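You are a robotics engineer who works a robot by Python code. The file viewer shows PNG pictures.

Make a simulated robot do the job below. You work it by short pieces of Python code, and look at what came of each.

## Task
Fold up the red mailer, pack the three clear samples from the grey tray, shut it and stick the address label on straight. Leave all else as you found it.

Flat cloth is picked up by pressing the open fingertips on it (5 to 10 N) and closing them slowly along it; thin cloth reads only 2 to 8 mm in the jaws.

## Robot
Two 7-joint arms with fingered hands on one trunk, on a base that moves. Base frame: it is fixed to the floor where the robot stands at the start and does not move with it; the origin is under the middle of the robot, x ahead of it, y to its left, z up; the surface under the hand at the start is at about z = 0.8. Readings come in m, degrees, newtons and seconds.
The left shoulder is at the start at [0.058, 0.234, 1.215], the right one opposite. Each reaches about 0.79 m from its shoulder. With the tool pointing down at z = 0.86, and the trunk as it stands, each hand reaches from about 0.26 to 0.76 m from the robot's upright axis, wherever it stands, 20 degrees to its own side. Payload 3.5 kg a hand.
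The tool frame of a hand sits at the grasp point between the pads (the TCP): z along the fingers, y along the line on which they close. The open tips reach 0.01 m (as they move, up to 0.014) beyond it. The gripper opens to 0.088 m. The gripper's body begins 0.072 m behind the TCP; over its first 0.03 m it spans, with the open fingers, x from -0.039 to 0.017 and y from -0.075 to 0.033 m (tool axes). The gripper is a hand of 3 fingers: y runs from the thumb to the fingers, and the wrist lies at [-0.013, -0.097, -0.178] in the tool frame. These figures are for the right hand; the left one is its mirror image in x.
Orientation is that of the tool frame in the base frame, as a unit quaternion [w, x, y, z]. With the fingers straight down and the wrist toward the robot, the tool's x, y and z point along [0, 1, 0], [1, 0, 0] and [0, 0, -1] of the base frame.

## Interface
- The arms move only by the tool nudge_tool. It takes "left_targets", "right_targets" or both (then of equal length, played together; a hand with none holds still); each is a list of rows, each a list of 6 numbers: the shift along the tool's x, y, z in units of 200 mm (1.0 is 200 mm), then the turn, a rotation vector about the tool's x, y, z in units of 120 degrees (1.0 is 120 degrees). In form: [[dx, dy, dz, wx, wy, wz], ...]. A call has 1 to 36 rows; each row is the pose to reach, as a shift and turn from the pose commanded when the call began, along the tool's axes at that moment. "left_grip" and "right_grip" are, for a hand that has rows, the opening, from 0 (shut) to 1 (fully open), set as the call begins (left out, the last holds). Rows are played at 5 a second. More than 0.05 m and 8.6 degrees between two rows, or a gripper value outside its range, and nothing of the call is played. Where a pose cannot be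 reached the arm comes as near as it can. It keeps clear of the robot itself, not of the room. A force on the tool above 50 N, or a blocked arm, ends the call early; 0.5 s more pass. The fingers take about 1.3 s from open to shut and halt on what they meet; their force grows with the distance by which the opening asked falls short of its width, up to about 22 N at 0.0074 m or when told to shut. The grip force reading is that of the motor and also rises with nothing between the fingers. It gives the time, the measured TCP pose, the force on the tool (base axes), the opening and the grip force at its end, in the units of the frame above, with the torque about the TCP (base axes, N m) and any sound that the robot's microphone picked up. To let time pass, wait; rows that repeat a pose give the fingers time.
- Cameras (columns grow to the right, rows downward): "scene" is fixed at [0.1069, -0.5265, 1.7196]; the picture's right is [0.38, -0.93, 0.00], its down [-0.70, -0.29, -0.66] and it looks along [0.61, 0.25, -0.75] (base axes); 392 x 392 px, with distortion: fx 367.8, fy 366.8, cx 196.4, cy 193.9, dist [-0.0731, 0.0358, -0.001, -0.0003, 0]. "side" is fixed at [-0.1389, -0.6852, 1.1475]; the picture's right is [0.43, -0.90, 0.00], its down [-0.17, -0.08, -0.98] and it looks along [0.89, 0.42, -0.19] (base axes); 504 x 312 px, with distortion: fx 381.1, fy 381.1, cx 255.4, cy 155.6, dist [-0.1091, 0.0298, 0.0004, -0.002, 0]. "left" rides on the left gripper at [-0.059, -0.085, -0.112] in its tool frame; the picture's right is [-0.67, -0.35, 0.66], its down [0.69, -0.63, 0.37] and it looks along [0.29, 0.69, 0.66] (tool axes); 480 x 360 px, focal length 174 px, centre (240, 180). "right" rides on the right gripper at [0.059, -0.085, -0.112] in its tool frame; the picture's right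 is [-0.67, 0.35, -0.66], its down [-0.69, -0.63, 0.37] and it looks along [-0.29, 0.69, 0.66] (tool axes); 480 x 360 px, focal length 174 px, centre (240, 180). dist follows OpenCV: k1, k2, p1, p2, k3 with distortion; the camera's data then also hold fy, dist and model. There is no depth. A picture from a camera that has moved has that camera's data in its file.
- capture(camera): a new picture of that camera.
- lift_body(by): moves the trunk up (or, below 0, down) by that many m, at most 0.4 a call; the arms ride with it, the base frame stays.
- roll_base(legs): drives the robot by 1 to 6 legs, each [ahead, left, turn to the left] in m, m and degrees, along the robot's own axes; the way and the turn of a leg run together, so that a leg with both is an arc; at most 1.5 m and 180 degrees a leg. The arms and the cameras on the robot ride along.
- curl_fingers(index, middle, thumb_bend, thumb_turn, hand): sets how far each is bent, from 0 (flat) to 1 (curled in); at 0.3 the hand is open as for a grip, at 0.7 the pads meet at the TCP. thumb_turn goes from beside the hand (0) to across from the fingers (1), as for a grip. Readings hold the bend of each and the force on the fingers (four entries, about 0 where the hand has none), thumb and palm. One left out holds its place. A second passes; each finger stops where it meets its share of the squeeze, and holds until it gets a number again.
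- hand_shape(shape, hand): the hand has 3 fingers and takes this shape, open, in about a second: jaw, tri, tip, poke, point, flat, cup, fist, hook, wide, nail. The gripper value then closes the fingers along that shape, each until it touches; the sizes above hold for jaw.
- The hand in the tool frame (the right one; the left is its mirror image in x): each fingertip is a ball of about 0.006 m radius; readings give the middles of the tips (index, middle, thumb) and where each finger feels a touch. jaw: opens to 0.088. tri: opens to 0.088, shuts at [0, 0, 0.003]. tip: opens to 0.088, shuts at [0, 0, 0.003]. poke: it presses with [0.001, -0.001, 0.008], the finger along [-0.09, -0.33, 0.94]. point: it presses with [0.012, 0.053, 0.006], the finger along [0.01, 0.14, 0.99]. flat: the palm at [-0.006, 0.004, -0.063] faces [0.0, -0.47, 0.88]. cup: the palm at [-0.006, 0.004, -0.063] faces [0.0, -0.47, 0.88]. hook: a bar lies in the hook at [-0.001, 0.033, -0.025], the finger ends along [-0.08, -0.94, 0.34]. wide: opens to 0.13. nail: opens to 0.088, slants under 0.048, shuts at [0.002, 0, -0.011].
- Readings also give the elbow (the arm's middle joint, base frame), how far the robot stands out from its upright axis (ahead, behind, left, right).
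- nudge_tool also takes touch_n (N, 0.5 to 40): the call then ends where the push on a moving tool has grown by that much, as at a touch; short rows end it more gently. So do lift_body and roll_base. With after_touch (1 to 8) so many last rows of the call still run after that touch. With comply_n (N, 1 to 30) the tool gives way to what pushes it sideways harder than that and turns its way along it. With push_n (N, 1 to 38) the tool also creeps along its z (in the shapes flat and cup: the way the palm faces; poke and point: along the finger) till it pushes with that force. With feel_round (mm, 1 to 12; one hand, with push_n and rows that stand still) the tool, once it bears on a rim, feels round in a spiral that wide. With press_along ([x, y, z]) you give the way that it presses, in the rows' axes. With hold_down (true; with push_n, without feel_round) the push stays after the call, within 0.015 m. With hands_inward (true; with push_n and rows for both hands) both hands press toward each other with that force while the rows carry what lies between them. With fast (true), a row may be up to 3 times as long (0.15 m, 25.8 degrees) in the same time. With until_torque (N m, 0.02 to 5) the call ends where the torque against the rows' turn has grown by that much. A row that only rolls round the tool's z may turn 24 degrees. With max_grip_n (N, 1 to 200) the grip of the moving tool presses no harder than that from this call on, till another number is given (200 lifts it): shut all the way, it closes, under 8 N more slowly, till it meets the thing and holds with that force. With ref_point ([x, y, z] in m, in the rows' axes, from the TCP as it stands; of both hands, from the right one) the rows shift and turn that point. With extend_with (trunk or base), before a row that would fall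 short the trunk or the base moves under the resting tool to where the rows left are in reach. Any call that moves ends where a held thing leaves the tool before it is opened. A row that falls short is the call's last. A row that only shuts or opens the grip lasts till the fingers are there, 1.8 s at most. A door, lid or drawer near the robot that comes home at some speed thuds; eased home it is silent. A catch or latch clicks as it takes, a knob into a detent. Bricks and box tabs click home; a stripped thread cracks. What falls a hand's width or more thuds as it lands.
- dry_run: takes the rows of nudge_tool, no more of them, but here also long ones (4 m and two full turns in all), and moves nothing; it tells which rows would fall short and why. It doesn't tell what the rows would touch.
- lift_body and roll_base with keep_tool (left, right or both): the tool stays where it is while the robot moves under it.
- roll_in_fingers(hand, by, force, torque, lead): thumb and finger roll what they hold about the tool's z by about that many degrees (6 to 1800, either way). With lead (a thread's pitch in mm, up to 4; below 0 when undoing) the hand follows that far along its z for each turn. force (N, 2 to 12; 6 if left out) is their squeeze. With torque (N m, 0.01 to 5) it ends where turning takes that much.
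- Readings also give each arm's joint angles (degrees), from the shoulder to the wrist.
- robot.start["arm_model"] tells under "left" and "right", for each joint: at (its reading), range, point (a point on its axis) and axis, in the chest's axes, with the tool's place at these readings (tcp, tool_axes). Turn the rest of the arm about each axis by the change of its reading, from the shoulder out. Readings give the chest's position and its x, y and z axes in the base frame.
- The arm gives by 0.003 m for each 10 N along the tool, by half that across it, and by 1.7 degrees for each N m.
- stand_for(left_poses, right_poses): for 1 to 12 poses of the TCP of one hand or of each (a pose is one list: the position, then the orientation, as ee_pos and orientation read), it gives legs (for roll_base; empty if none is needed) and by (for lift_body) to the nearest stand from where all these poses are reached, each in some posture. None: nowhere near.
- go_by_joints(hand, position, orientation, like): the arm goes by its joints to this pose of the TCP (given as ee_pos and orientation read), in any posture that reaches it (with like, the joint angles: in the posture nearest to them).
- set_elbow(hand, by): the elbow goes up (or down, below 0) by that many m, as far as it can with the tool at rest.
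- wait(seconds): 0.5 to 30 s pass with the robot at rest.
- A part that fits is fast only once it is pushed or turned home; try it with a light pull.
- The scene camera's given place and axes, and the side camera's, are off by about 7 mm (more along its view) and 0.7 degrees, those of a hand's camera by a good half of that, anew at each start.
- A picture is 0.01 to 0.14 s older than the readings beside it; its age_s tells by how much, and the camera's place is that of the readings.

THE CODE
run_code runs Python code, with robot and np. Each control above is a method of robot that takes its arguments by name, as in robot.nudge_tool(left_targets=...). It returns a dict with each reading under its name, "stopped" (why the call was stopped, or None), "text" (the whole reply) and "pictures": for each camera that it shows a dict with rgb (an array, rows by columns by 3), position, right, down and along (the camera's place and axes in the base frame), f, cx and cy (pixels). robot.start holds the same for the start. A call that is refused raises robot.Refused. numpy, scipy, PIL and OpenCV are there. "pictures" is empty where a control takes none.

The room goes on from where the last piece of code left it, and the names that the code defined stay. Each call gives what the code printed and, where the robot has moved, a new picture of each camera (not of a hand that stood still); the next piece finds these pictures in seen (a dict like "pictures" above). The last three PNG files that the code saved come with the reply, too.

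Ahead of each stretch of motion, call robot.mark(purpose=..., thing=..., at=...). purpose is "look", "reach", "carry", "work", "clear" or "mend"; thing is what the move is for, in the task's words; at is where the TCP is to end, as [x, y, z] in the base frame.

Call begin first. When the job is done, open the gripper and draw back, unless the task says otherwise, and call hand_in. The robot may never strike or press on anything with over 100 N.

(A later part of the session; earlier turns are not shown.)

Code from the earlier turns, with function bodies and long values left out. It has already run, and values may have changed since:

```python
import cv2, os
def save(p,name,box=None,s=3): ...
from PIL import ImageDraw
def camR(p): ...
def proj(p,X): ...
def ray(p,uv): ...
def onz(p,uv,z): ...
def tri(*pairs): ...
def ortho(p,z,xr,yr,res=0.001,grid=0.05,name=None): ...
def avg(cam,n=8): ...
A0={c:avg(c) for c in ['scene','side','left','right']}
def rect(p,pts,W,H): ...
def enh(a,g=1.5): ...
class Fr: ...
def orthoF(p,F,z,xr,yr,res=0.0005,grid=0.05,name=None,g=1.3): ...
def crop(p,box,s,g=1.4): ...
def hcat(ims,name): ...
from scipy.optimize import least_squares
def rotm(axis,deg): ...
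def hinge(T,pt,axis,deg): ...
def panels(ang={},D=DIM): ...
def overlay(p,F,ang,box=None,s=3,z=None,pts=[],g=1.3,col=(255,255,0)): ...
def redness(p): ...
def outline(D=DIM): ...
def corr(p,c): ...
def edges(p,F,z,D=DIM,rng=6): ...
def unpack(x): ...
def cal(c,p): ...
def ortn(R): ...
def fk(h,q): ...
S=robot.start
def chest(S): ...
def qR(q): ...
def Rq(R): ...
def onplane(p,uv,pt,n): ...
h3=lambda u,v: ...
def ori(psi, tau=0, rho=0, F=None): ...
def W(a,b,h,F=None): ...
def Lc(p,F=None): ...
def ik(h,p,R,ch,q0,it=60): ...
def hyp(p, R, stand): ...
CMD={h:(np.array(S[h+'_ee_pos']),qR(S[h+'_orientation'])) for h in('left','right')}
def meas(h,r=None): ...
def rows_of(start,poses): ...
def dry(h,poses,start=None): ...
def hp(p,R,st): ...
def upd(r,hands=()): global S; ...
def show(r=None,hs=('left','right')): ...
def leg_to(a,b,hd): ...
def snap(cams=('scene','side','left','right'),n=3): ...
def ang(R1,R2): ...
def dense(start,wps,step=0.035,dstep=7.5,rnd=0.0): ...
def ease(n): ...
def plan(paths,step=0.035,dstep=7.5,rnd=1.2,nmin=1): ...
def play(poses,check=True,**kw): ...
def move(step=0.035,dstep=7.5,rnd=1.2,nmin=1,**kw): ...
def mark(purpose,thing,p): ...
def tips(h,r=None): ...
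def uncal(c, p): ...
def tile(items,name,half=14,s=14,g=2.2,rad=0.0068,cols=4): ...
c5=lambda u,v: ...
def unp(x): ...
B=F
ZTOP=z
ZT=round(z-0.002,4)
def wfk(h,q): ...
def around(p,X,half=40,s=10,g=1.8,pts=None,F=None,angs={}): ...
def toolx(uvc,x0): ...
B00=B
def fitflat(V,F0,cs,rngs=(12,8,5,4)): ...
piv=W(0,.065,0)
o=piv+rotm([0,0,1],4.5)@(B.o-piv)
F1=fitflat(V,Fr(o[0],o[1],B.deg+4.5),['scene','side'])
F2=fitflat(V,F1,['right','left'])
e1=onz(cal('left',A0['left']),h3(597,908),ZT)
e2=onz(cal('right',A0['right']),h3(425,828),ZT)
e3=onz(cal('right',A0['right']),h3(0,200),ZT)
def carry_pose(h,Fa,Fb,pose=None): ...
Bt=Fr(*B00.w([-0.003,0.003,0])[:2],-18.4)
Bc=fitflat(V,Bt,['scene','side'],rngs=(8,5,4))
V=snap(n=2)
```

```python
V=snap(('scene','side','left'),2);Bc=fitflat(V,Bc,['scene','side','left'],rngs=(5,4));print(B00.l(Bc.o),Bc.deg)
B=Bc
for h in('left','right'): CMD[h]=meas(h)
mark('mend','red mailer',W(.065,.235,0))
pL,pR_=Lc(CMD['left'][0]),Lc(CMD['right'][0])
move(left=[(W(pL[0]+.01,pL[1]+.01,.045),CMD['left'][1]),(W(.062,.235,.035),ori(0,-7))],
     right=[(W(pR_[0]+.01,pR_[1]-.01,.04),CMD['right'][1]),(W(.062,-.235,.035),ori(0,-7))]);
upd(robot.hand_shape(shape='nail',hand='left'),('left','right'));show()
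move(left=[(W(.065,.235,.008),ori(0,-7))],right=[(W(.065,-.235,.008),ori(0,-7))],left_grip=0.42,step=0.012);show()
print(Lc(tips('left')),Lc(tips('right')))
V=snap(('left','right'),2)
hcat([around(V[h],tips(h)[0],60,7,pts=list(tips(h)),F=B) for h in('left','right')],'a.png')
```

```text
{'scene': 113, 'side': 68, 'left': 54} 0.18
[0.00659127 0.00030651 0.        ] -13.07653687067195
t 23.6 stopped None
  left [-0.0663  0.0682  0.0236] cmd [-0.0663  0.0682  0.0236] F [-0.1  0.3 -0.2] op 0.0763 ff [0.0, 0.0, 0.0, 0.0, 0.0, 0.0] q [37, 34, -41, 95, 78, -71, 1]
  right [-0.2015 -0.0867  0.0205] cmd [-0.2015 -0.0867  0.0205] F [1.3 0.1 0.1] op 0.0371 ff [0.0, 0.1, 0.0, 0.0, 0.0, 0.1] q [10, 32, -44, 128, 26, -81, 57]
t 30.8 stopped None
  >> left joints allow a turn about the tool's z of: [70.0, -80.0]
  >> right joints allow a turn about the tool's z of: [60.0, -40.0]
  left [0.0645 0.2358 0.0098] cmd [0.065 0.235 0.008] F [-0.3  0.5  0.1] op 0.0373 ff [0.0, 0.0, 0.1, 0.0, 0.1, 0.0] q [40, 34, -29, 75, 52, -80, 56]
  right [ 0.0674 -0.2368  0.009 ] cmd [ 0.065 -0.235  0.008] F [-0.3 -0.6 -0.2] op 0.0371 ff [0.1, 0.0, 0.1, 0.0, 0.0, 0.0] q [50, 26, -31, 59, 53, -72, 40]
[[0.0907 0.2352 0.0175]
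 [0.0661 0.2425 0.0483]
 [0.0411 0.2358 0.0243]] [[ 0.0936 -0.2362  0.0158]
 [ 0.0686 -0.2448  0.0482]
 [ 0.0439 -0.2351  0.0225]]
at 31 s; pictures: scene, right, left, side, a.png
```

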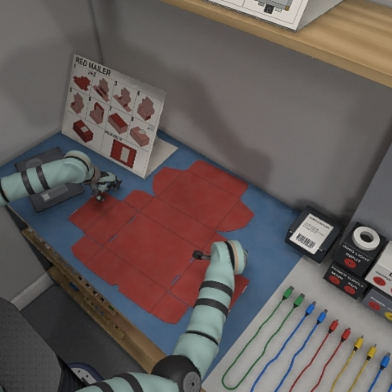

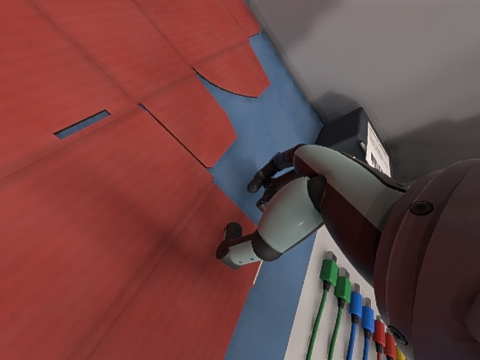

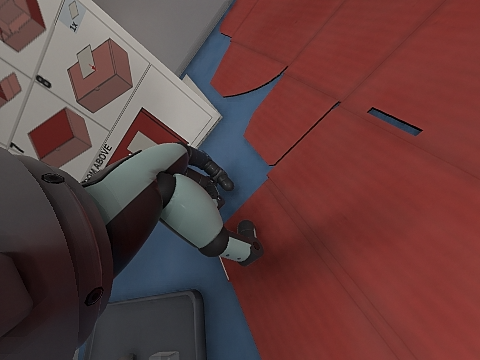

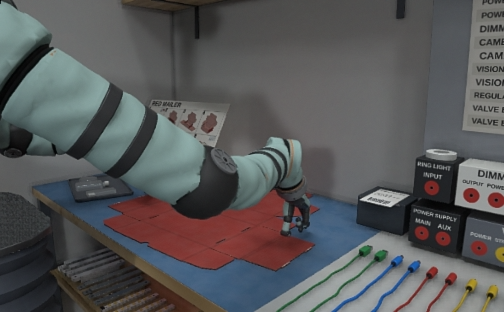

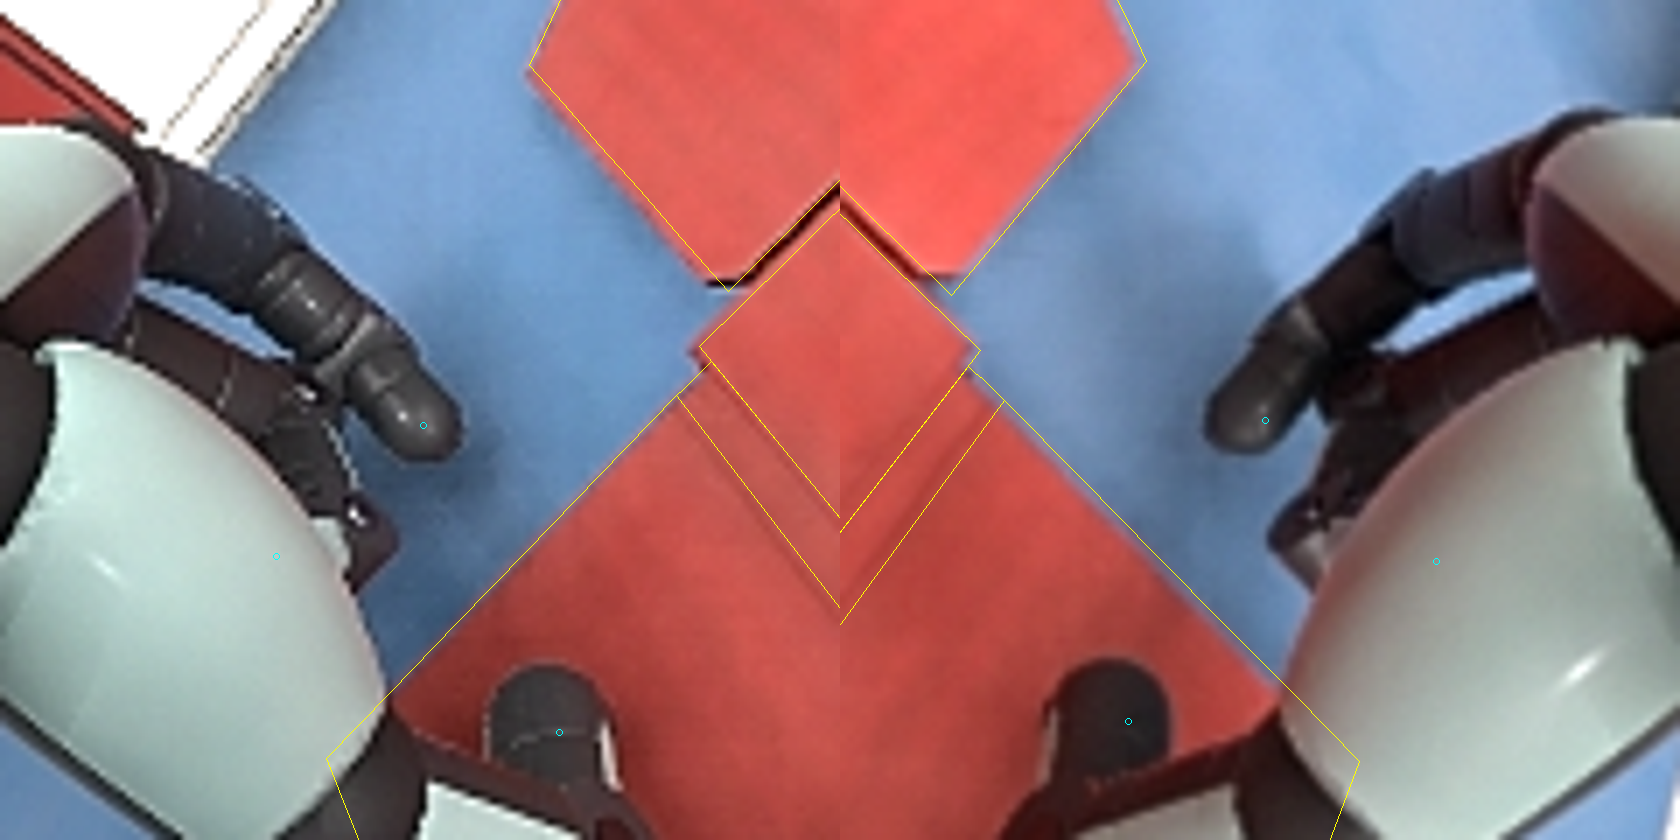

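```python
_play=play
def play(poses,may_stop=False,**kw):
    r=_play(poses,**kw)
    if r['stopped'] and not may_stop and 'touch_n' not in kw:
        show();raise RuntimeError('stopped: '+str(r['stopped']))
    return r
for h in('left','right'): CMD[h]=meas(h)
Bt=Fr(*B00.w([-0.065,0.003,0])[:2],-18.4)
mark('work','red mailer',W(.056,.235,0,Bt))
pl_=plan({'left':[(W(.056,.235,.004,Bt),ori(0,-7,F=Bt))],'right':[(W(.056,-.235,.004,Bt),ori(0,-7,F=Bt))]},step=0.009)
ps={}
for h in pl_:
    p,R=CMD[h];z=ZT+0.003
    ps[h]=[(np.r_[p[:2],z],R)]*3+[(np.r_[q[:2],z],Q) for q,Q in pl_[h]]
play(ps,push_n=2.5);show()
V=snap(n=2);Bc=fitflat(V,Bt,['scene','side','left','right'],rngs=(8,5,4));print(B00.l(Bc.o),Bc.deg)
overlay(V['scene'],Bc,{},box=(30,140,280,370),s=4).save('a.png')
```

```text
t 34.5 stopped None
  >> left_touch: [[-0.0024, 0.0219, -0.0048], -, -]
  >> right_touch: [[0.0034, 0.0213, -0.0055], -, -]
  >> left joints allow a turn about the tool's z of: [100.0, -120.0]
  >> right joints allow a turn about the tool's z of: [110.0, -110.0]
  left [ 0.0064  0.2343 -0.0018] cmd [ 0.0064  0.2343 -0.0018] F [-0.4 -0.2  1.9] op 0.0379 ff [1.9, 0.0, 0.1, 0.0, 0.0, 0.0] q [30, 38, -29, 90, 52, -81, 58]
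  right [-0.0393 -0.2315 -0.0026] cmd [-0.0393 -0.2315 -0.0026] F [0.  0.4 2.1] op 0.0371 ff [1.8, 0.0, 0.0, 0.0, 0.0, 0.0] q [31, 32, -29, 91, 48, -87, 61]
code6:75: RuntimeWarning: invalid value encountered in divide
  t=ut[i]/np.linalg.norm(ut[i]);n=np.array([t[1],-t[0]]);n*=np.sign(n@un[i])
{'scene': 81, 'side': 37, 'left': 33, 'right': 32} 0.19
[-0.06334999  0.00668568  0.        ] -18.920536531580797
at 35 s; pictures: scene, right, left, side, a.png
```

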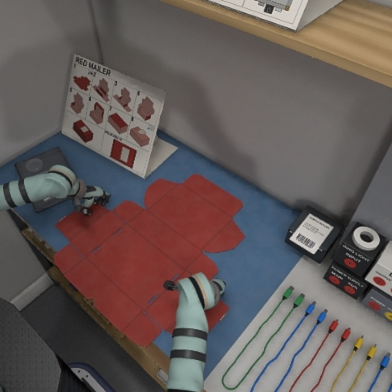

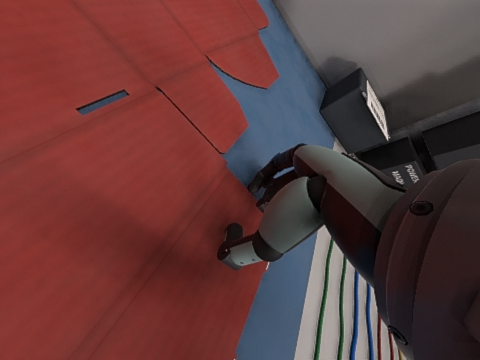

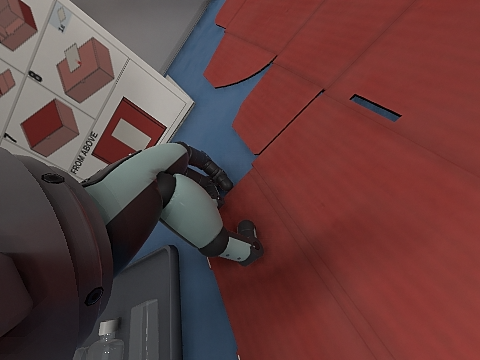

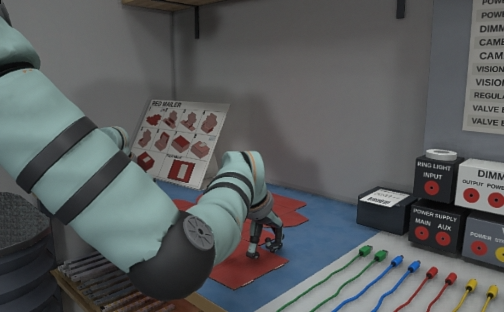

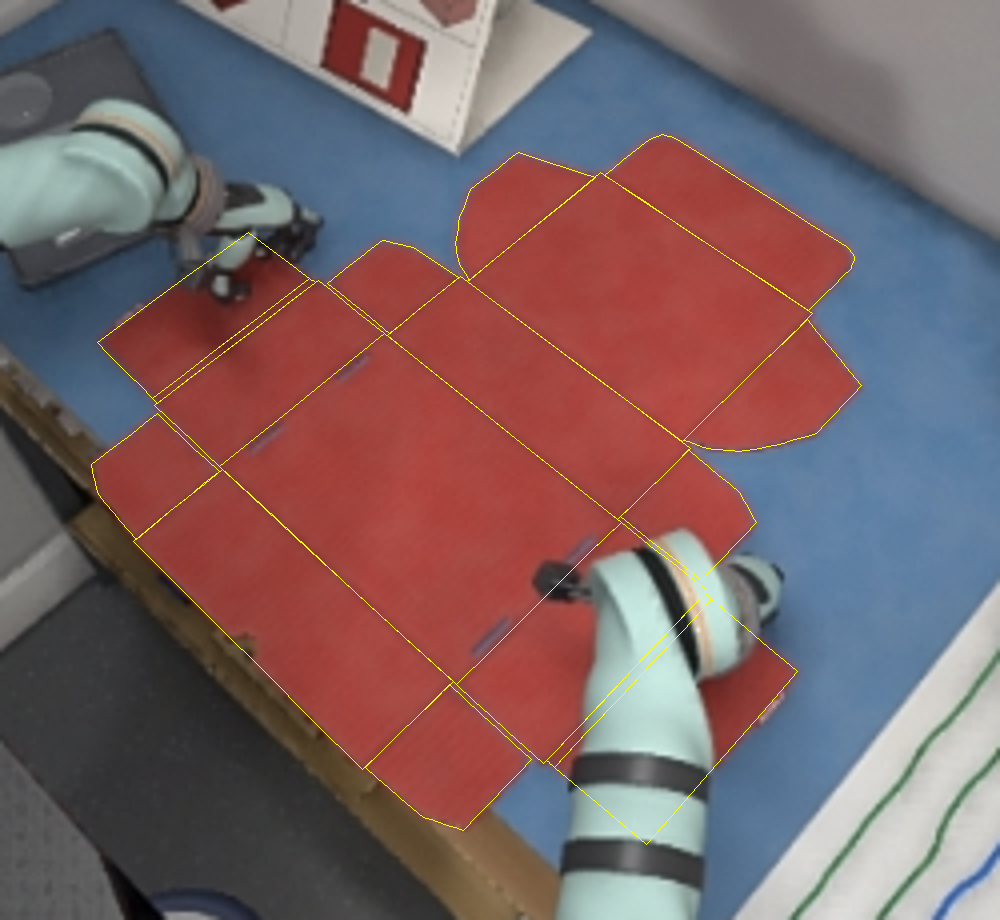

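```python
CARD=cal('left',avg('left',8))
B=Bc
for h in('left','right'): CMD[h]=meas(h)
THUMB=np.array([0.0005,-0.0255,-0.0105])
def at_tip(tipW,R,off): return (tipW-R@off,R)
RF=ori(35,8,10)
up=lambda h,d=(0,0,.03):(CMD[h][0]+B.v(d),CMD[h][1])
tgtR=at_tip(W(-.172,-.10,.03),RF,THUMB)
print(Lc(tgtR[0]),'cam',Lc(tgtR[0]+RF@[.059,-.085,-.112],B00))
mark('reach','red mailer front wall',at_tip(W(-.172,-.10,-.007),RF,THUMB)[0])
move(left=[up('left',(.006,0,.025)),(W(.02,.08,.03),ori(-65)),(W(.015,.06,.006),ori(-70))],right=[up('right',(.006,0,.03)),tgtR]);show()
CMD['left']=meas('left');CMD['right']=meas('right')
upd(robot.nudge_tool(left_targets=[[0,0,0.003/0.2,0,0,0]]*4,push_n=6,hold_down=True),('left',));show(hs=('left',))
upd(robot.curl_fingers(index=0.05,hand='right'));print(S['right_fingertips'],S['right_bend'],S['right_shape'],Lc(tips('right')))
```

```text
[-0.1505 -0.0841  0.0232] cam [-0.3248 -0.0862  0.131 ]
t 38.2 stopped None
  >> left joints allow a turn about the tool's z of: [90.0, -110.0]
  >> right joints allow a turn about the tool's z of: [50.0, -350.0]
  left [0.0133 0.0597 0.0057] cmd [0.015 0.06  0.006] F [-0.6  0.1  0.5] op 0.0371 ff [0.1, 0.0, 0.0, 0.0, 0.0, 0.0] q [40, 32, -41, 85, 85, -70, -14]
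  right [-0.1511 -0.0835  0.0226] cmd [-0.1505 -0.0841  0.0232] F [ 0.7 -0.3 -0.4] op 0.0371 ff [0.0, 0.1, 0.1, 0.0, 0.0, 0.0] q [7, 34, -43, 129, 35, -70, 48]
t 39.4 stopped None
  >> left_mean force: [0.28, -0.68, 2.74]
  >> left_still pressing with: 6
  >> left_touch: [[-0.0042, 0.022, -0.0034], -, [0.0035, -0.0206, -0.0049]]
  >> right_mean force: [0.28, 0.08, 0.09]
  >> left joints allow a turn about the tool's z of: [90.0, -110.0]
  left [ 0.0127  0.0586 -0.0039] cmd [ 0.0127  0.0586 -0.0039] F [-1.  -1.5  6.5] op 0.0377 ff [5.3, 0.0, 0.0, 0.0, 0.7, 0.0] q [40, 31, -41, 84, 84, -69, -16]
[[0.0066, 0.0499, -0.0061], [-0.008, -0.0034, -0.0391], [-0.0006, -0.0255, -0.0114]] [0.33, 0.93, 0.38, 1.0] fingers [[-0.1145 -0.0528  0.0349]
 [-0.1506 -0.1012  0.0571]
 [-0.1727 -0.1012  0.0284]]
at 41 s; pictures: scene, right, left, side
```

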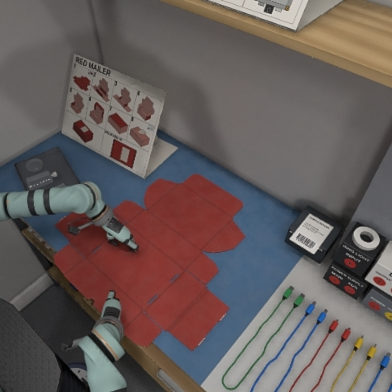

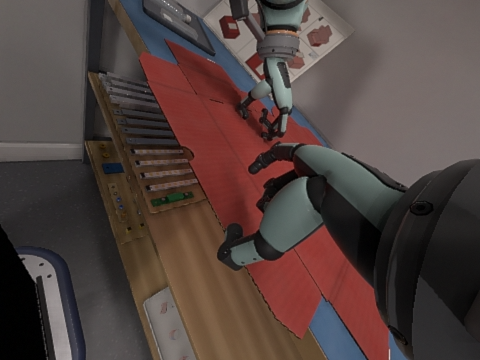

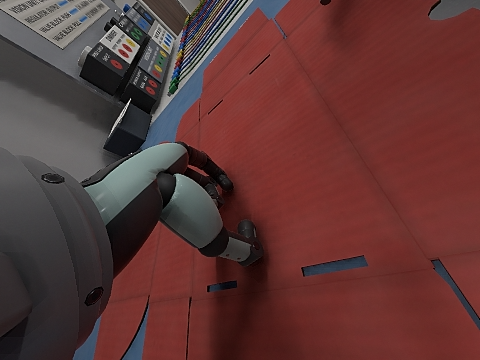

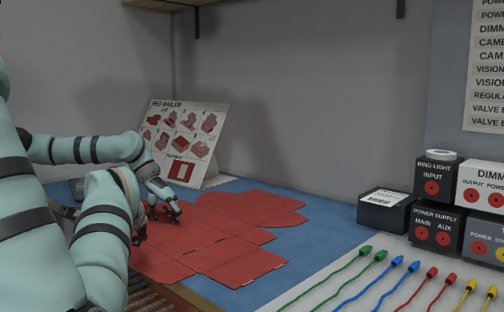

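```python
r=robot.capture(camera='right');print(r['time_s'],r.get('right_fingertips'),r.get('right_bend'));
V={'right':cal('right',r['pictures']['right'])}
around(V['right'],tips('right')[2]*.6+tips('right')[0]*.4,80,6,pts=list(tips('right')),F=B).save('a.png')
```

```text
Traceback (most recent call last):
  File "code32", line 2, in <module>
    r=robot.capture(camera='right');print(r['time_s'],r.get('right_fingertips'),r.get('right_bend'));
                                          ~^^^^^^^^^^
KeyError: 'time_s'
at 41 s; pictures: none, as the robot has not moved
```

```python
print(r.keys())
V={'right':cal('right',r['pictures']['right'])}
around(V['right'],tips('right')[2]*.6+tips('right')[0]*.4,80,6,pts=list(tips('right')),F=B).save('a.png')
p,R=meas('right');print(B.R.T@R)
```

```text
dict_keys(['stopped', 'text', 'taken', 'pictures'])
[[-0.5657991   0.82443262  0.01349926]
 [ 0.80532762  0.54902554  0.2236479 ]
 [ 0.17697118  0.13741111 -0.97457652]]
at 41 s; pictures: a.png
```

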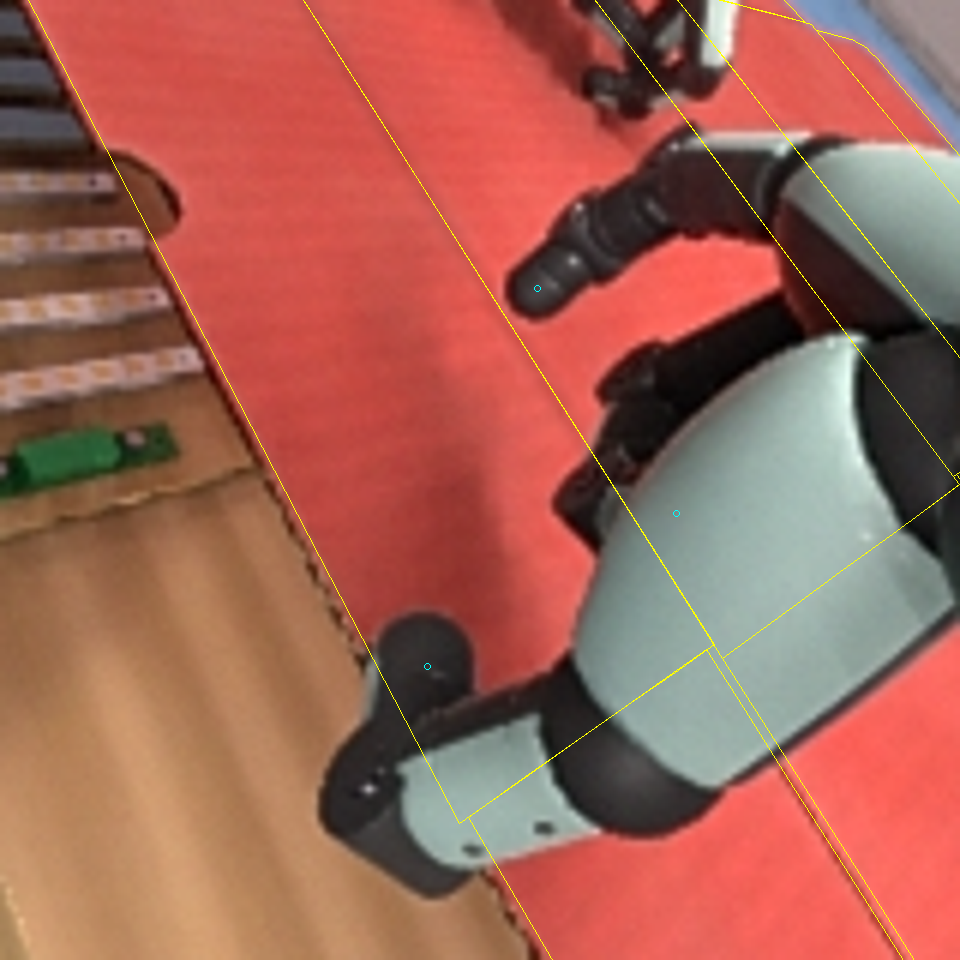

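```python
THUMB=np.array([0.0,-0.0255,-0.011])
RF=ori(35,11,10)
move(right=[at_tip(W(-.171,-.10,.004),RF,THUMB)],step=0.009);show(hs=('right',));print(S['right_fingertips'],S['right_bend'],Lc(tips('right')))
```

```text
t 42.0 stopped None
  >> left_still pressing with: 6
  >> left_touch: [[-0.0036, 0.0214, -0.0045], -, -]
  >> right joints allow a turn about the tool's z of: [50.0, -50.0]
  right [-0.149  -0.0845 -0.0019] cmd [-0.1494 -0.0836 -0.0018] F [ 0.5  0.4 -1. ] op 0.0827 ff [0.0, 0.1, 0.0, 0.0, 0.0, 0.0] q [5, 34, -44, 125, 29, -60, 44]
[[0.0094, 0.0723, -0.0115], [-0.008, -0.0034, -0.0391], [-0.0006, -0.0255, -0.0114]] [0.1, 0.93, 0.39, 1.0] [[-0.0956 -0.0409  0.0244]
 [-0.1496 -0.1024  0.0339]
 [-0.1703 -0.1015  0.0042]]
at 42 s; pictures: scene, right, side
```

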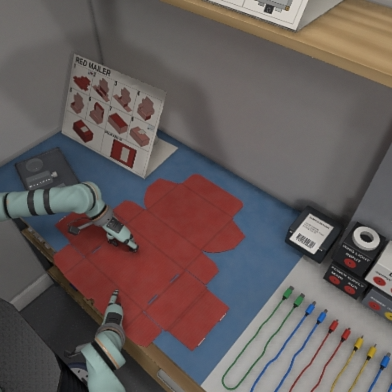

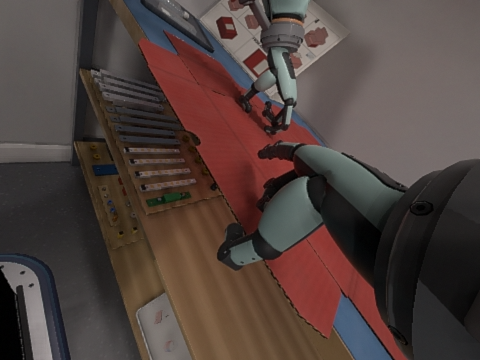

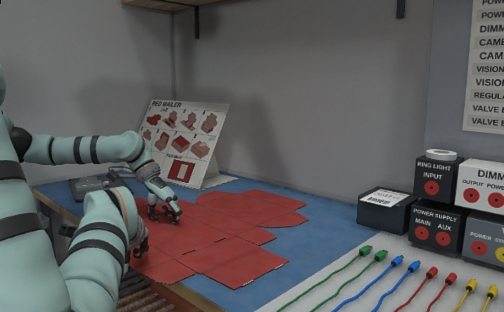

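```python
def fw(th,rho=0.066,off=0.008,b=-.10):
    t=np.radians(th);return W(-.0795-rho*np.cos(t)-off*np.sin(t),b,.001+rho*np.sin(t)-off*np.cos(t))
wp=[at_tip(W(-.169,-.10,-.008),RF,THUMB),at_tip(W(-.158,-.10,-.008),RF,THUMB),at_tip(W(-.150,-.10,-.003),RF,THUMB)]
for th in range(10,111,10):
    u=th/110;wp.append(at_tip(fw(th,rho=0.069-0.005*u),ori(35-15*u,11-6*u,10-10*u),THUMB))
mark('work','red mailer front wall',wp[-1][0])
ps=plan({'right':wp},step=0.008,rnd=0.5);ps['right']+=[ps['right'][-1]]*2;print(len(ps['right']))
play(ps);show();print(Lc(tips('right')))
V=snap(n=2)
hcat([overlay(V['scene'],B,{'f':110},box=(30,170,230,370),s=4),overlay(V['right'],B,{'f':110},box=(100,0,400,360),s=2.3)],'a.png')
```

```text
23
t 47.1 stopped None
  >> left_mean force: [1.44, -0.77, 5.42]
  >> left_still pressing with: 6
  >> left_touch: [[-0.0041, 0.0225, -0.0038], -, [-0.0043, -0.0226, -0.0052]]
  >> right_mean force: [-4.16, -0.8, -2.43]
  >> right_touch: [-, -, [-0.0011, -0.0235, -0.0129]]
  >> right joints allow a turn about the tool's z of: [50.0, -290.0]
  left [0.0137 0.0582 0.006 ] cmd [ 0.0127  0.0586 -0.0039] F [ 2.3 -0.5  6.1] op 0.0381 ff [5.4, 0.1, 0.1, 0.0, 0.6, 0.0] q [40, 32, -41, 85, 85, -70, -14]
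  right [-0.0414 -0.0942  0.056 ] cmd [-0.0404 -0.091   0.0551] F [-3.3 -2.  -2. ] op 0.0902 ff [0.0, 0.0, 0.0, 0.0, 4.5, 0.0] q [21, 21, -36, 118, 36, -95, 59]
[[ 0.0265 -0.0599  0.0792]
 [-0.0452 -0.1042  0.0946]
 [-0.0685 -0.1041  0.0641]]
at 47 s; pictures: scene, right, left, side, a.png
```

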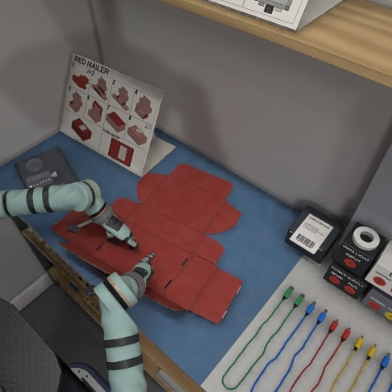

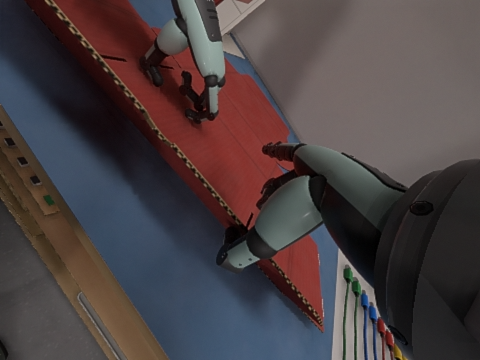

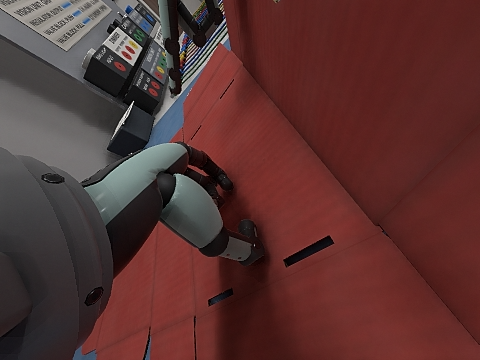

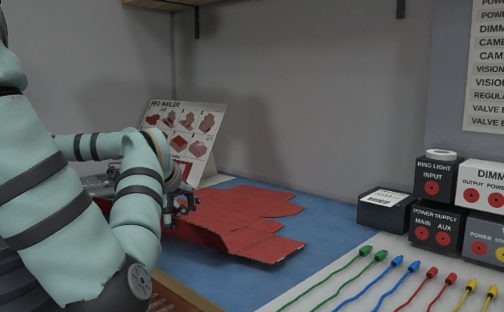

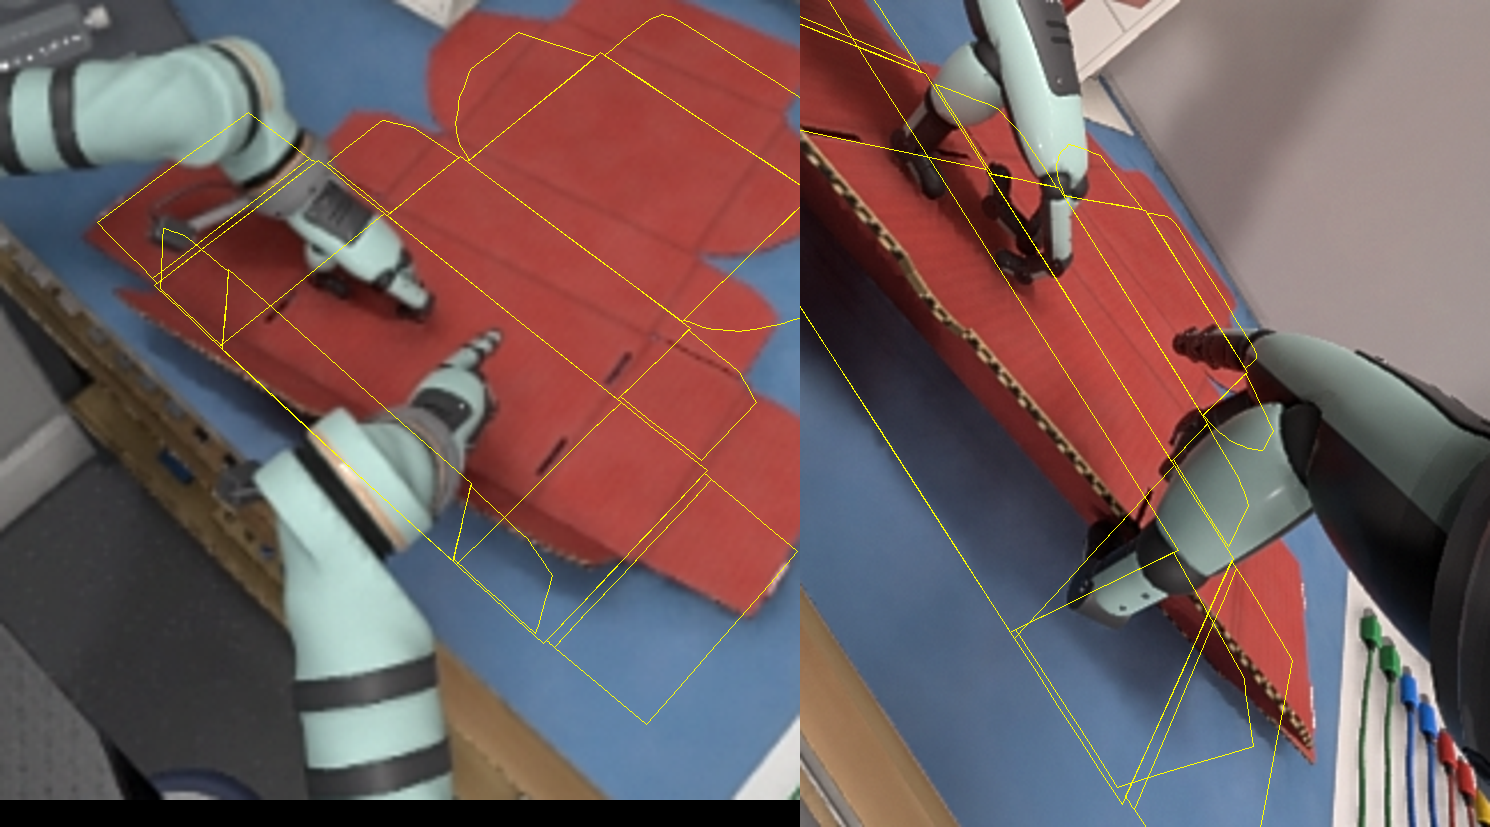

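```python
from scipy.optimize import minimize
import time
def classes(p):
    r=p['rgb'].astype(float);s=r.sum(-1)+20
    red=((r[...,0]-r[...,1])/s>0.17)&((r[...,0]-r[...,2])/s>0.17)&(r[...,0]>55)
    blue=((r[...,2]-r[...,0])/s>0.11)&(r[...,2]>r[...,1]+8)
    return red,blue
def geom(st):
    F=Fr(st['x'],st['y'],st['deg']);Rt=rotm([0,1,0],st.get('pitch',0))@rotm([1,0,0],st.get('roll',0))
    return {n:F.w(Q@Rt.T+[0,0,ZT+0.0015+st.get('z',0)]) for n,Q in panels(st).items()}
def clipnear(p,Q,zn=0.02):
    al=camR(p)[2];d=(Q-p['position'])@al-zn
    if (d>0).all(): return Q
    out=[]
    for i in range(len(Q)):
        j=(i+1)%len(Q)
        if d[i]>0: out.append(Q[i])
        if (d[i]>0)!=(d[j]>0): out.append(Q[i]+(Q[j]-Q[i])*d[i]/(d[i]-d[j]))
    return np.array(out)
def sil(p,G,ss=2):
    H,Wd=p['rgb'].shape[:2];m=np.zeros((H*ss,Wd*ss),np.uint8)
    for Q in G.values():
        Q=clipnear(p,Q)
        if len(Q)<3: continue
        uv=(proj(p,Q)+.5)*ss-.5
        cv2.fillPoly(m,[np.round(np.clip(uv,-2e4,2e4)*16).astype(np.int32)],255,cv2.LINE_8,4)
    return cv2.resize(m,(Wd,H),interpolation=cv2.INTER_AREA)/255.
def fitsil(V,st,keys,cs=('scene','side'),wts=None,near=14,its=2):
    st=dict(st);sc={k:(0.004 if k in'xyz' and len(k)==1 else 1.0 if k in('deg','pitch','roll') else 4.) for k in keys}
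    for it in range(its):
        G=geom(st);cl={}
        for c in cs:
            red,blue=classes(V[c]);reg=cv2.dilate((sil(V[c],G)>0).astype(np.uint8),np.ones((2*near+1,2*near+1),np.uint8))>0
            cl[c]=(red&reg,blue&reg)
        def cost(v):
            s=dict(st);s.update({k:st.get(k,0)+v[i]*sc[k] for i,k in enumerate(keys)});G=geom(s);t=0
            for c in cs:
                m=sil(V[c],G);t+=(1 if c in('scene','side') else .3)*((1-m[cl[c][0]]).sum()+m[cl[c][1]].sum())
            return t+0.02*(np.array(v)**2).sum()
        r=minimize(cost,np.zeros(len(keys)),method='Powell',options=dict(xtol=.03,ftol=.003,maxfev=500))
        st.update({k:st.get(k,0)+r.x[i]*sc[k] for i,k in enumerate(keys)})
    print('cost',round(r.fun),{k:round(float(st[k]),4 if sc[k]<.1 else 1) for k in keys},'room',B00.l([st['x'],st['y'],0]).round(4)[:2]);return st
def ov(p,st,box=None,s=3,g=1.4,pts=[],only=None):
    if box is None: box=(0,0,p['rgb'].shape[1],p['rgb'].shape[0])
    I=crop(p,box,s,g);d=ImageDraw.Draw(I);cv=lambda X:(proj(p,X)+0.5-np.array(box[:2]))*s
    for n,Q in geom(st).items():
        if only and n not in only: continue
        Q=clipnear(p,Q)
        for i in range(len(Q)):
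            uv=cv(np.linspace(Q[i],Q[(i+1)%len(Q)],6))
            if np.abs(uv).max()<20000: d.line([tuple(x) for x in uv],fill=(255,255,0),width=1)
    for X in pts:
        u,v=cv(X); d.ellipse([u-3,v-3,u+3,v+3],outline=(0,255,255))
    return I
o=B.w([.028,.0,0]);t0=time.time()
st=dict(x=o[0],y=o[1],deg=B.deg+12,f=65,pitch=5,z=.008,b=-3)
st=fitsil(V,st,['x','y','deg','z','pitch','roll','f','b'],cs=('scene','side','right'),its=3);print(time.time()-t0)
hcat([ov(V['scene'],st,box=(30,150,260,340),s=4),ov(V['right'],st,box=(0,0,400,360),s=2.1)],'a.png')
ov(V['side'],st,box=(140,170,330,280),s=7).save('b.png')
```

```text
cost 582 {'x': 0.5583, 'y': -0.1772, 'deg': -8.1, 'z': 0.0132, 'pitch': -2.1, 'roll': 0.3, 'f': 61.5, 'b': -5.3} room [-0.0319  0.0033]
15.35791301727295
at 47 s; pictures: a.png, b.png
```

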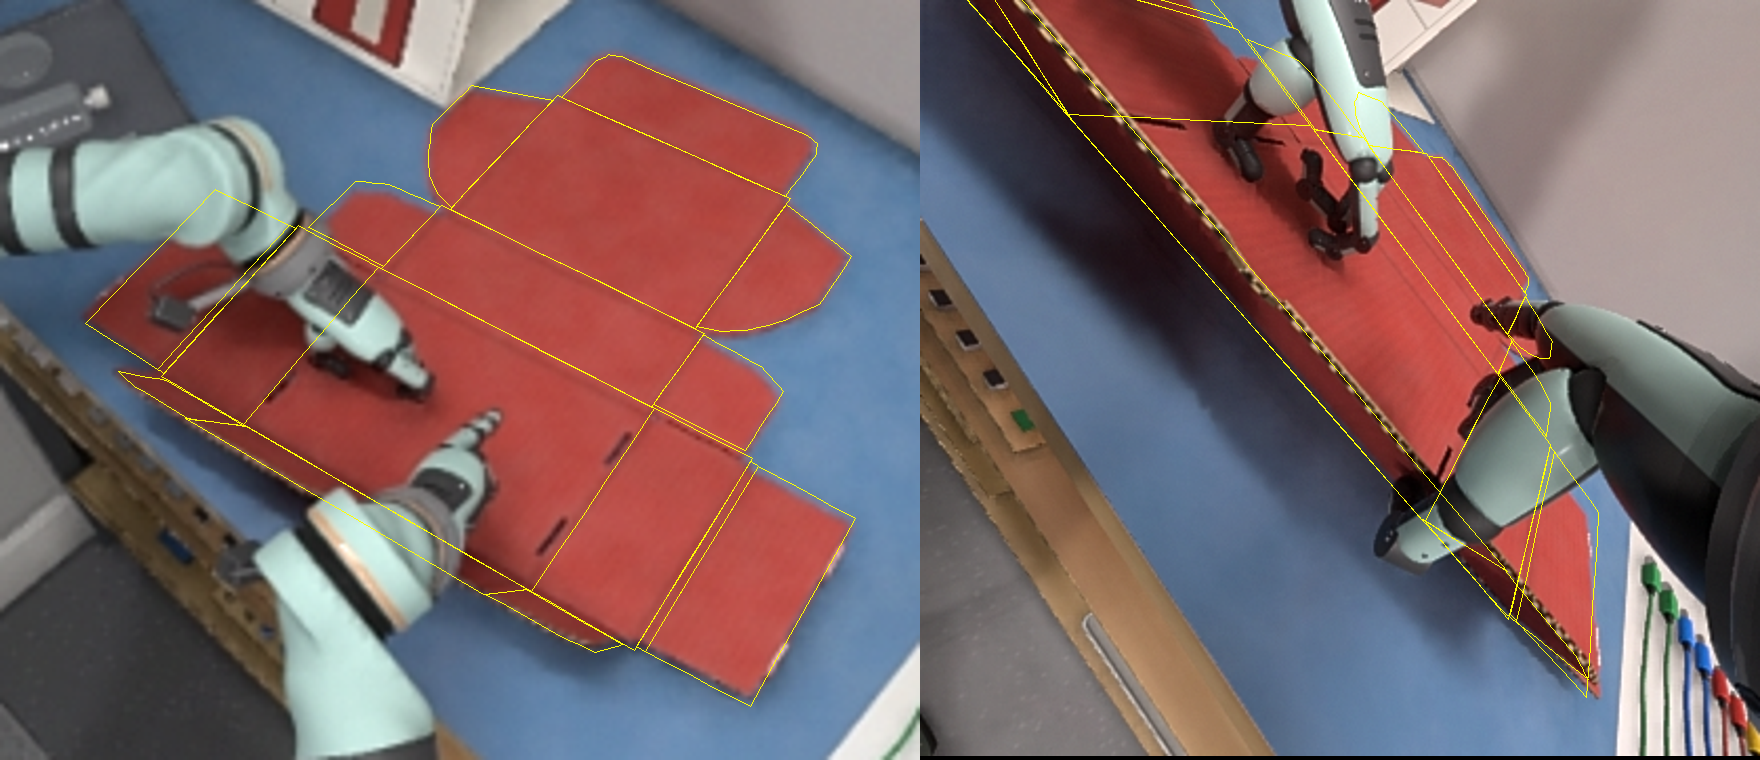

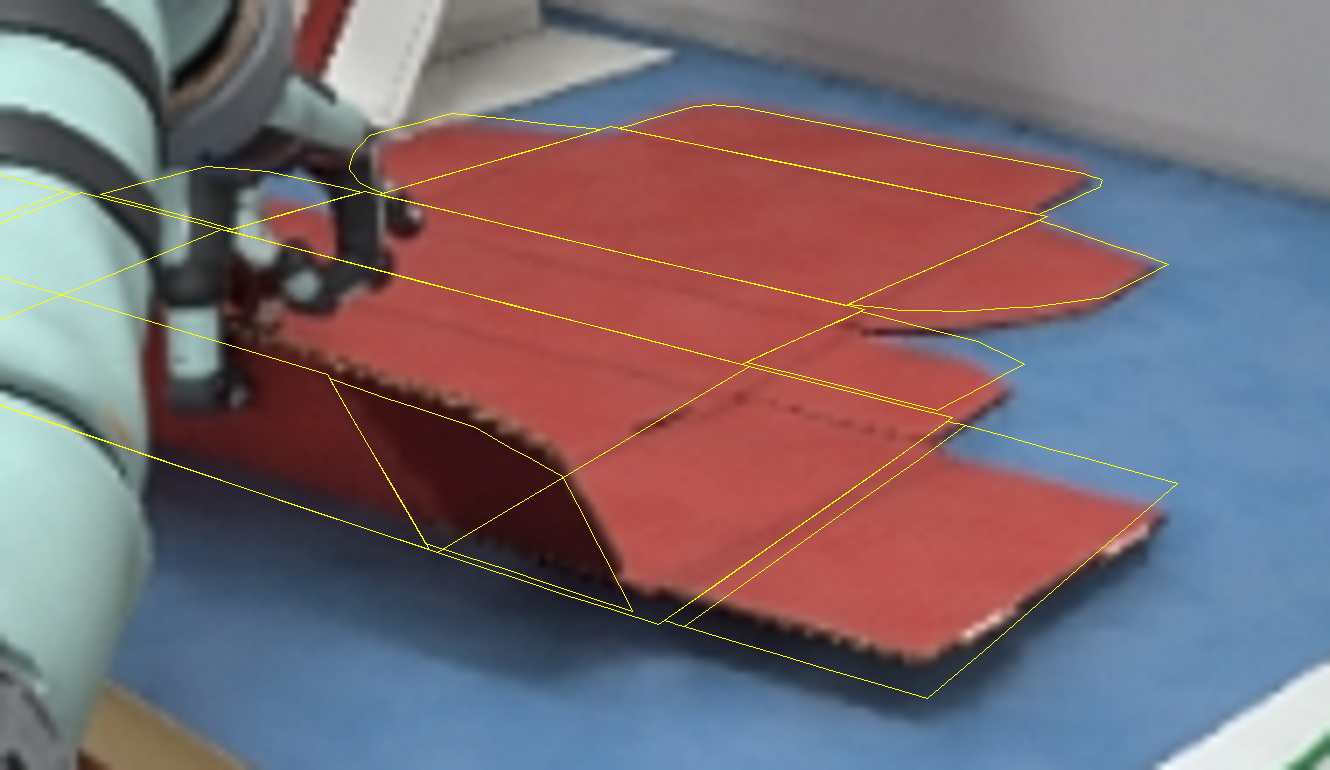

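```python
def fitsil(V,st,keys,cs=('scene','side'),blurs=(3,1.5,0.7),prior=0.05,near=16):
    st=dict(st);sc={k:(0.003 if k in('x','y','z') else 0.8 if k in('deg','pitch','roll') else 2.5) for k in keys};st0=dict(st)
    v=np.zeros(len(keys));cl={c:classes(V[c]) for c in cs}
    mk=lambda v:{**st0,**{k:st0.get(k,0)+v[i]*sc[k] for i,k in enumerate(keys)}}
    for bl in blurs:
        G=geom(mk(v));M={}
        for c in cs:
            red,blue=cl[c];reg=cv2.dilate((sil(V[c],G)>0).astype(np.uint8),np.ones((2*near+1,2*near+1),np.uint8))>0
            M[c]=(((red|blue)&reg).astype(np.float32),red.astype(np.float32),1 if c in('scene','side') else .5)
        def res(v):
            G=geom(mk(v));return np.concatenate([(cv2.GaussianBlur(((sil(V[c],G)-M[c][1])*M[c][0]).astype(np.float32),(0,0),bl)[::2,::2]*M[c][2]).ravel() for c in cs]+[prior*v])
        r0=res(v);lam=1e-2
        for it in range(8):
            h=0.5*max(bl,1)/1.5;J=np.array([(res(v+h*e)-res(v-h*e))/(2*h) for e in np.eye(len(v))]).T
            H=J.T@J;g=J.T@r0;ok=False
            for t in range(5):
                dv=-np.linalg.solve(H+lam*np.diag(np.diag(H)),g);r1=res(v+dv)
                if r1@r1<r0@r0: v=v+dv;r0=r1;lam/=4;ok=True;break
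                lam*=8
            if not ok or np.abs(dv).max()<.05: break
    st=mk(v);print('cost',round(float(r0@r0),1),{k:round(float(st[k]),4 if sc[k]<.1 else 1) for k in keys},'room',B00.l([st['x'],st['y'],0]).round(4)[:2]);return st
st=fitsil(V,{**st,'pitch':7,'b':7,'z':.01,'roll':0},['x','y','deg','z','pitch','roll','f','b'],cs=('scene','side','right'))
mark('mend','red mailer',meas('left')[0])
upd(robot.nudge_tool(left_targets=[[0,0,0.003/0.2,0,0,0],[0,0,0.006/0.2,0,0,0]]+[[0,0,0.008/0.2,0,0,0]]*4,push_n=16,hold_down=True),('left',));show();print(S['left_fingertips'])
V=snap(n=2)
st=fitsil(V,{**st,'pitch':0,'b':0,'z':0,'roll':0,'f':78},['x','y','deg','z','pitch','f','b'],cs=('scene','side','right'))
hcat([ov(V['scene'],st,box=(30,150,260,340),s=4),ov(V['right'],st,box=(0,0,400,360),s=2.1)],'a.png')
ov(V['side'],st,box=(140,170,330,280),s=7).save('b.png')
```

```text
cost 15.8 {'x': 0.5559, 'y': -0.1748, 'deg': -8.1, 'z': 0.0105, 'pitch': 5.3, 'roll': -0.1, 'f': 54.6, 'b': 5.4} room [-0.035   0.0049]
t 48.5 stopped None
  >> left_mean force: [-0.41, -1.77, 10.44]
  >> left_still pressing with: 16
  >> left_touch: [[-0.0038, 0.0211, -0.0046], -, [0.002, -0.0215, -0.0049]]
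  >> right_mean force: [-2.37, 0.1, -4.07]
  >> right_touch: [-, -, [-0.0004, -0.022, -0.0118]]
  >> left joints allow a turn about the tool's z of: [80.0, -110.0]
  left [ 0.013   0.0573 -0.003 ] cmd [ 0.013   0.0573 -0.003 ] F [ 0.1 -2.4 12. ] op 0.0373 ff [11.3, 0.0, 0.0, 0.0, 1.2, 0.0] q [40, 31, -41, 84, 85, -69, -16]
  right [-0.0419 -0.094   0.0558] cmd [-0.0404 -0.091   0.0551] F [-2.2 -0.9 -4.5] op 0.0903 ff [0.0, 0.0, 0.0, 0.0, 3.8, 0.0] q [21, 21, -36, 118, 36, -95, 59]
[[-0.001, 0.0243, -0.0112], [0.0069, -0.0031, -0.0384], [-0.001, -0.0248, -0.0118]]
cost 16.1 {'x': 0.555, 'y': -0.1752, 'deg': -8.0, 'z': 0.0013, 'pitch': -0.5, 'f': 65.6, 'b': -0.5} room [-0.0357  0.0043]
at 49 s; pictures: scene, left, side, a.png, b.png
```

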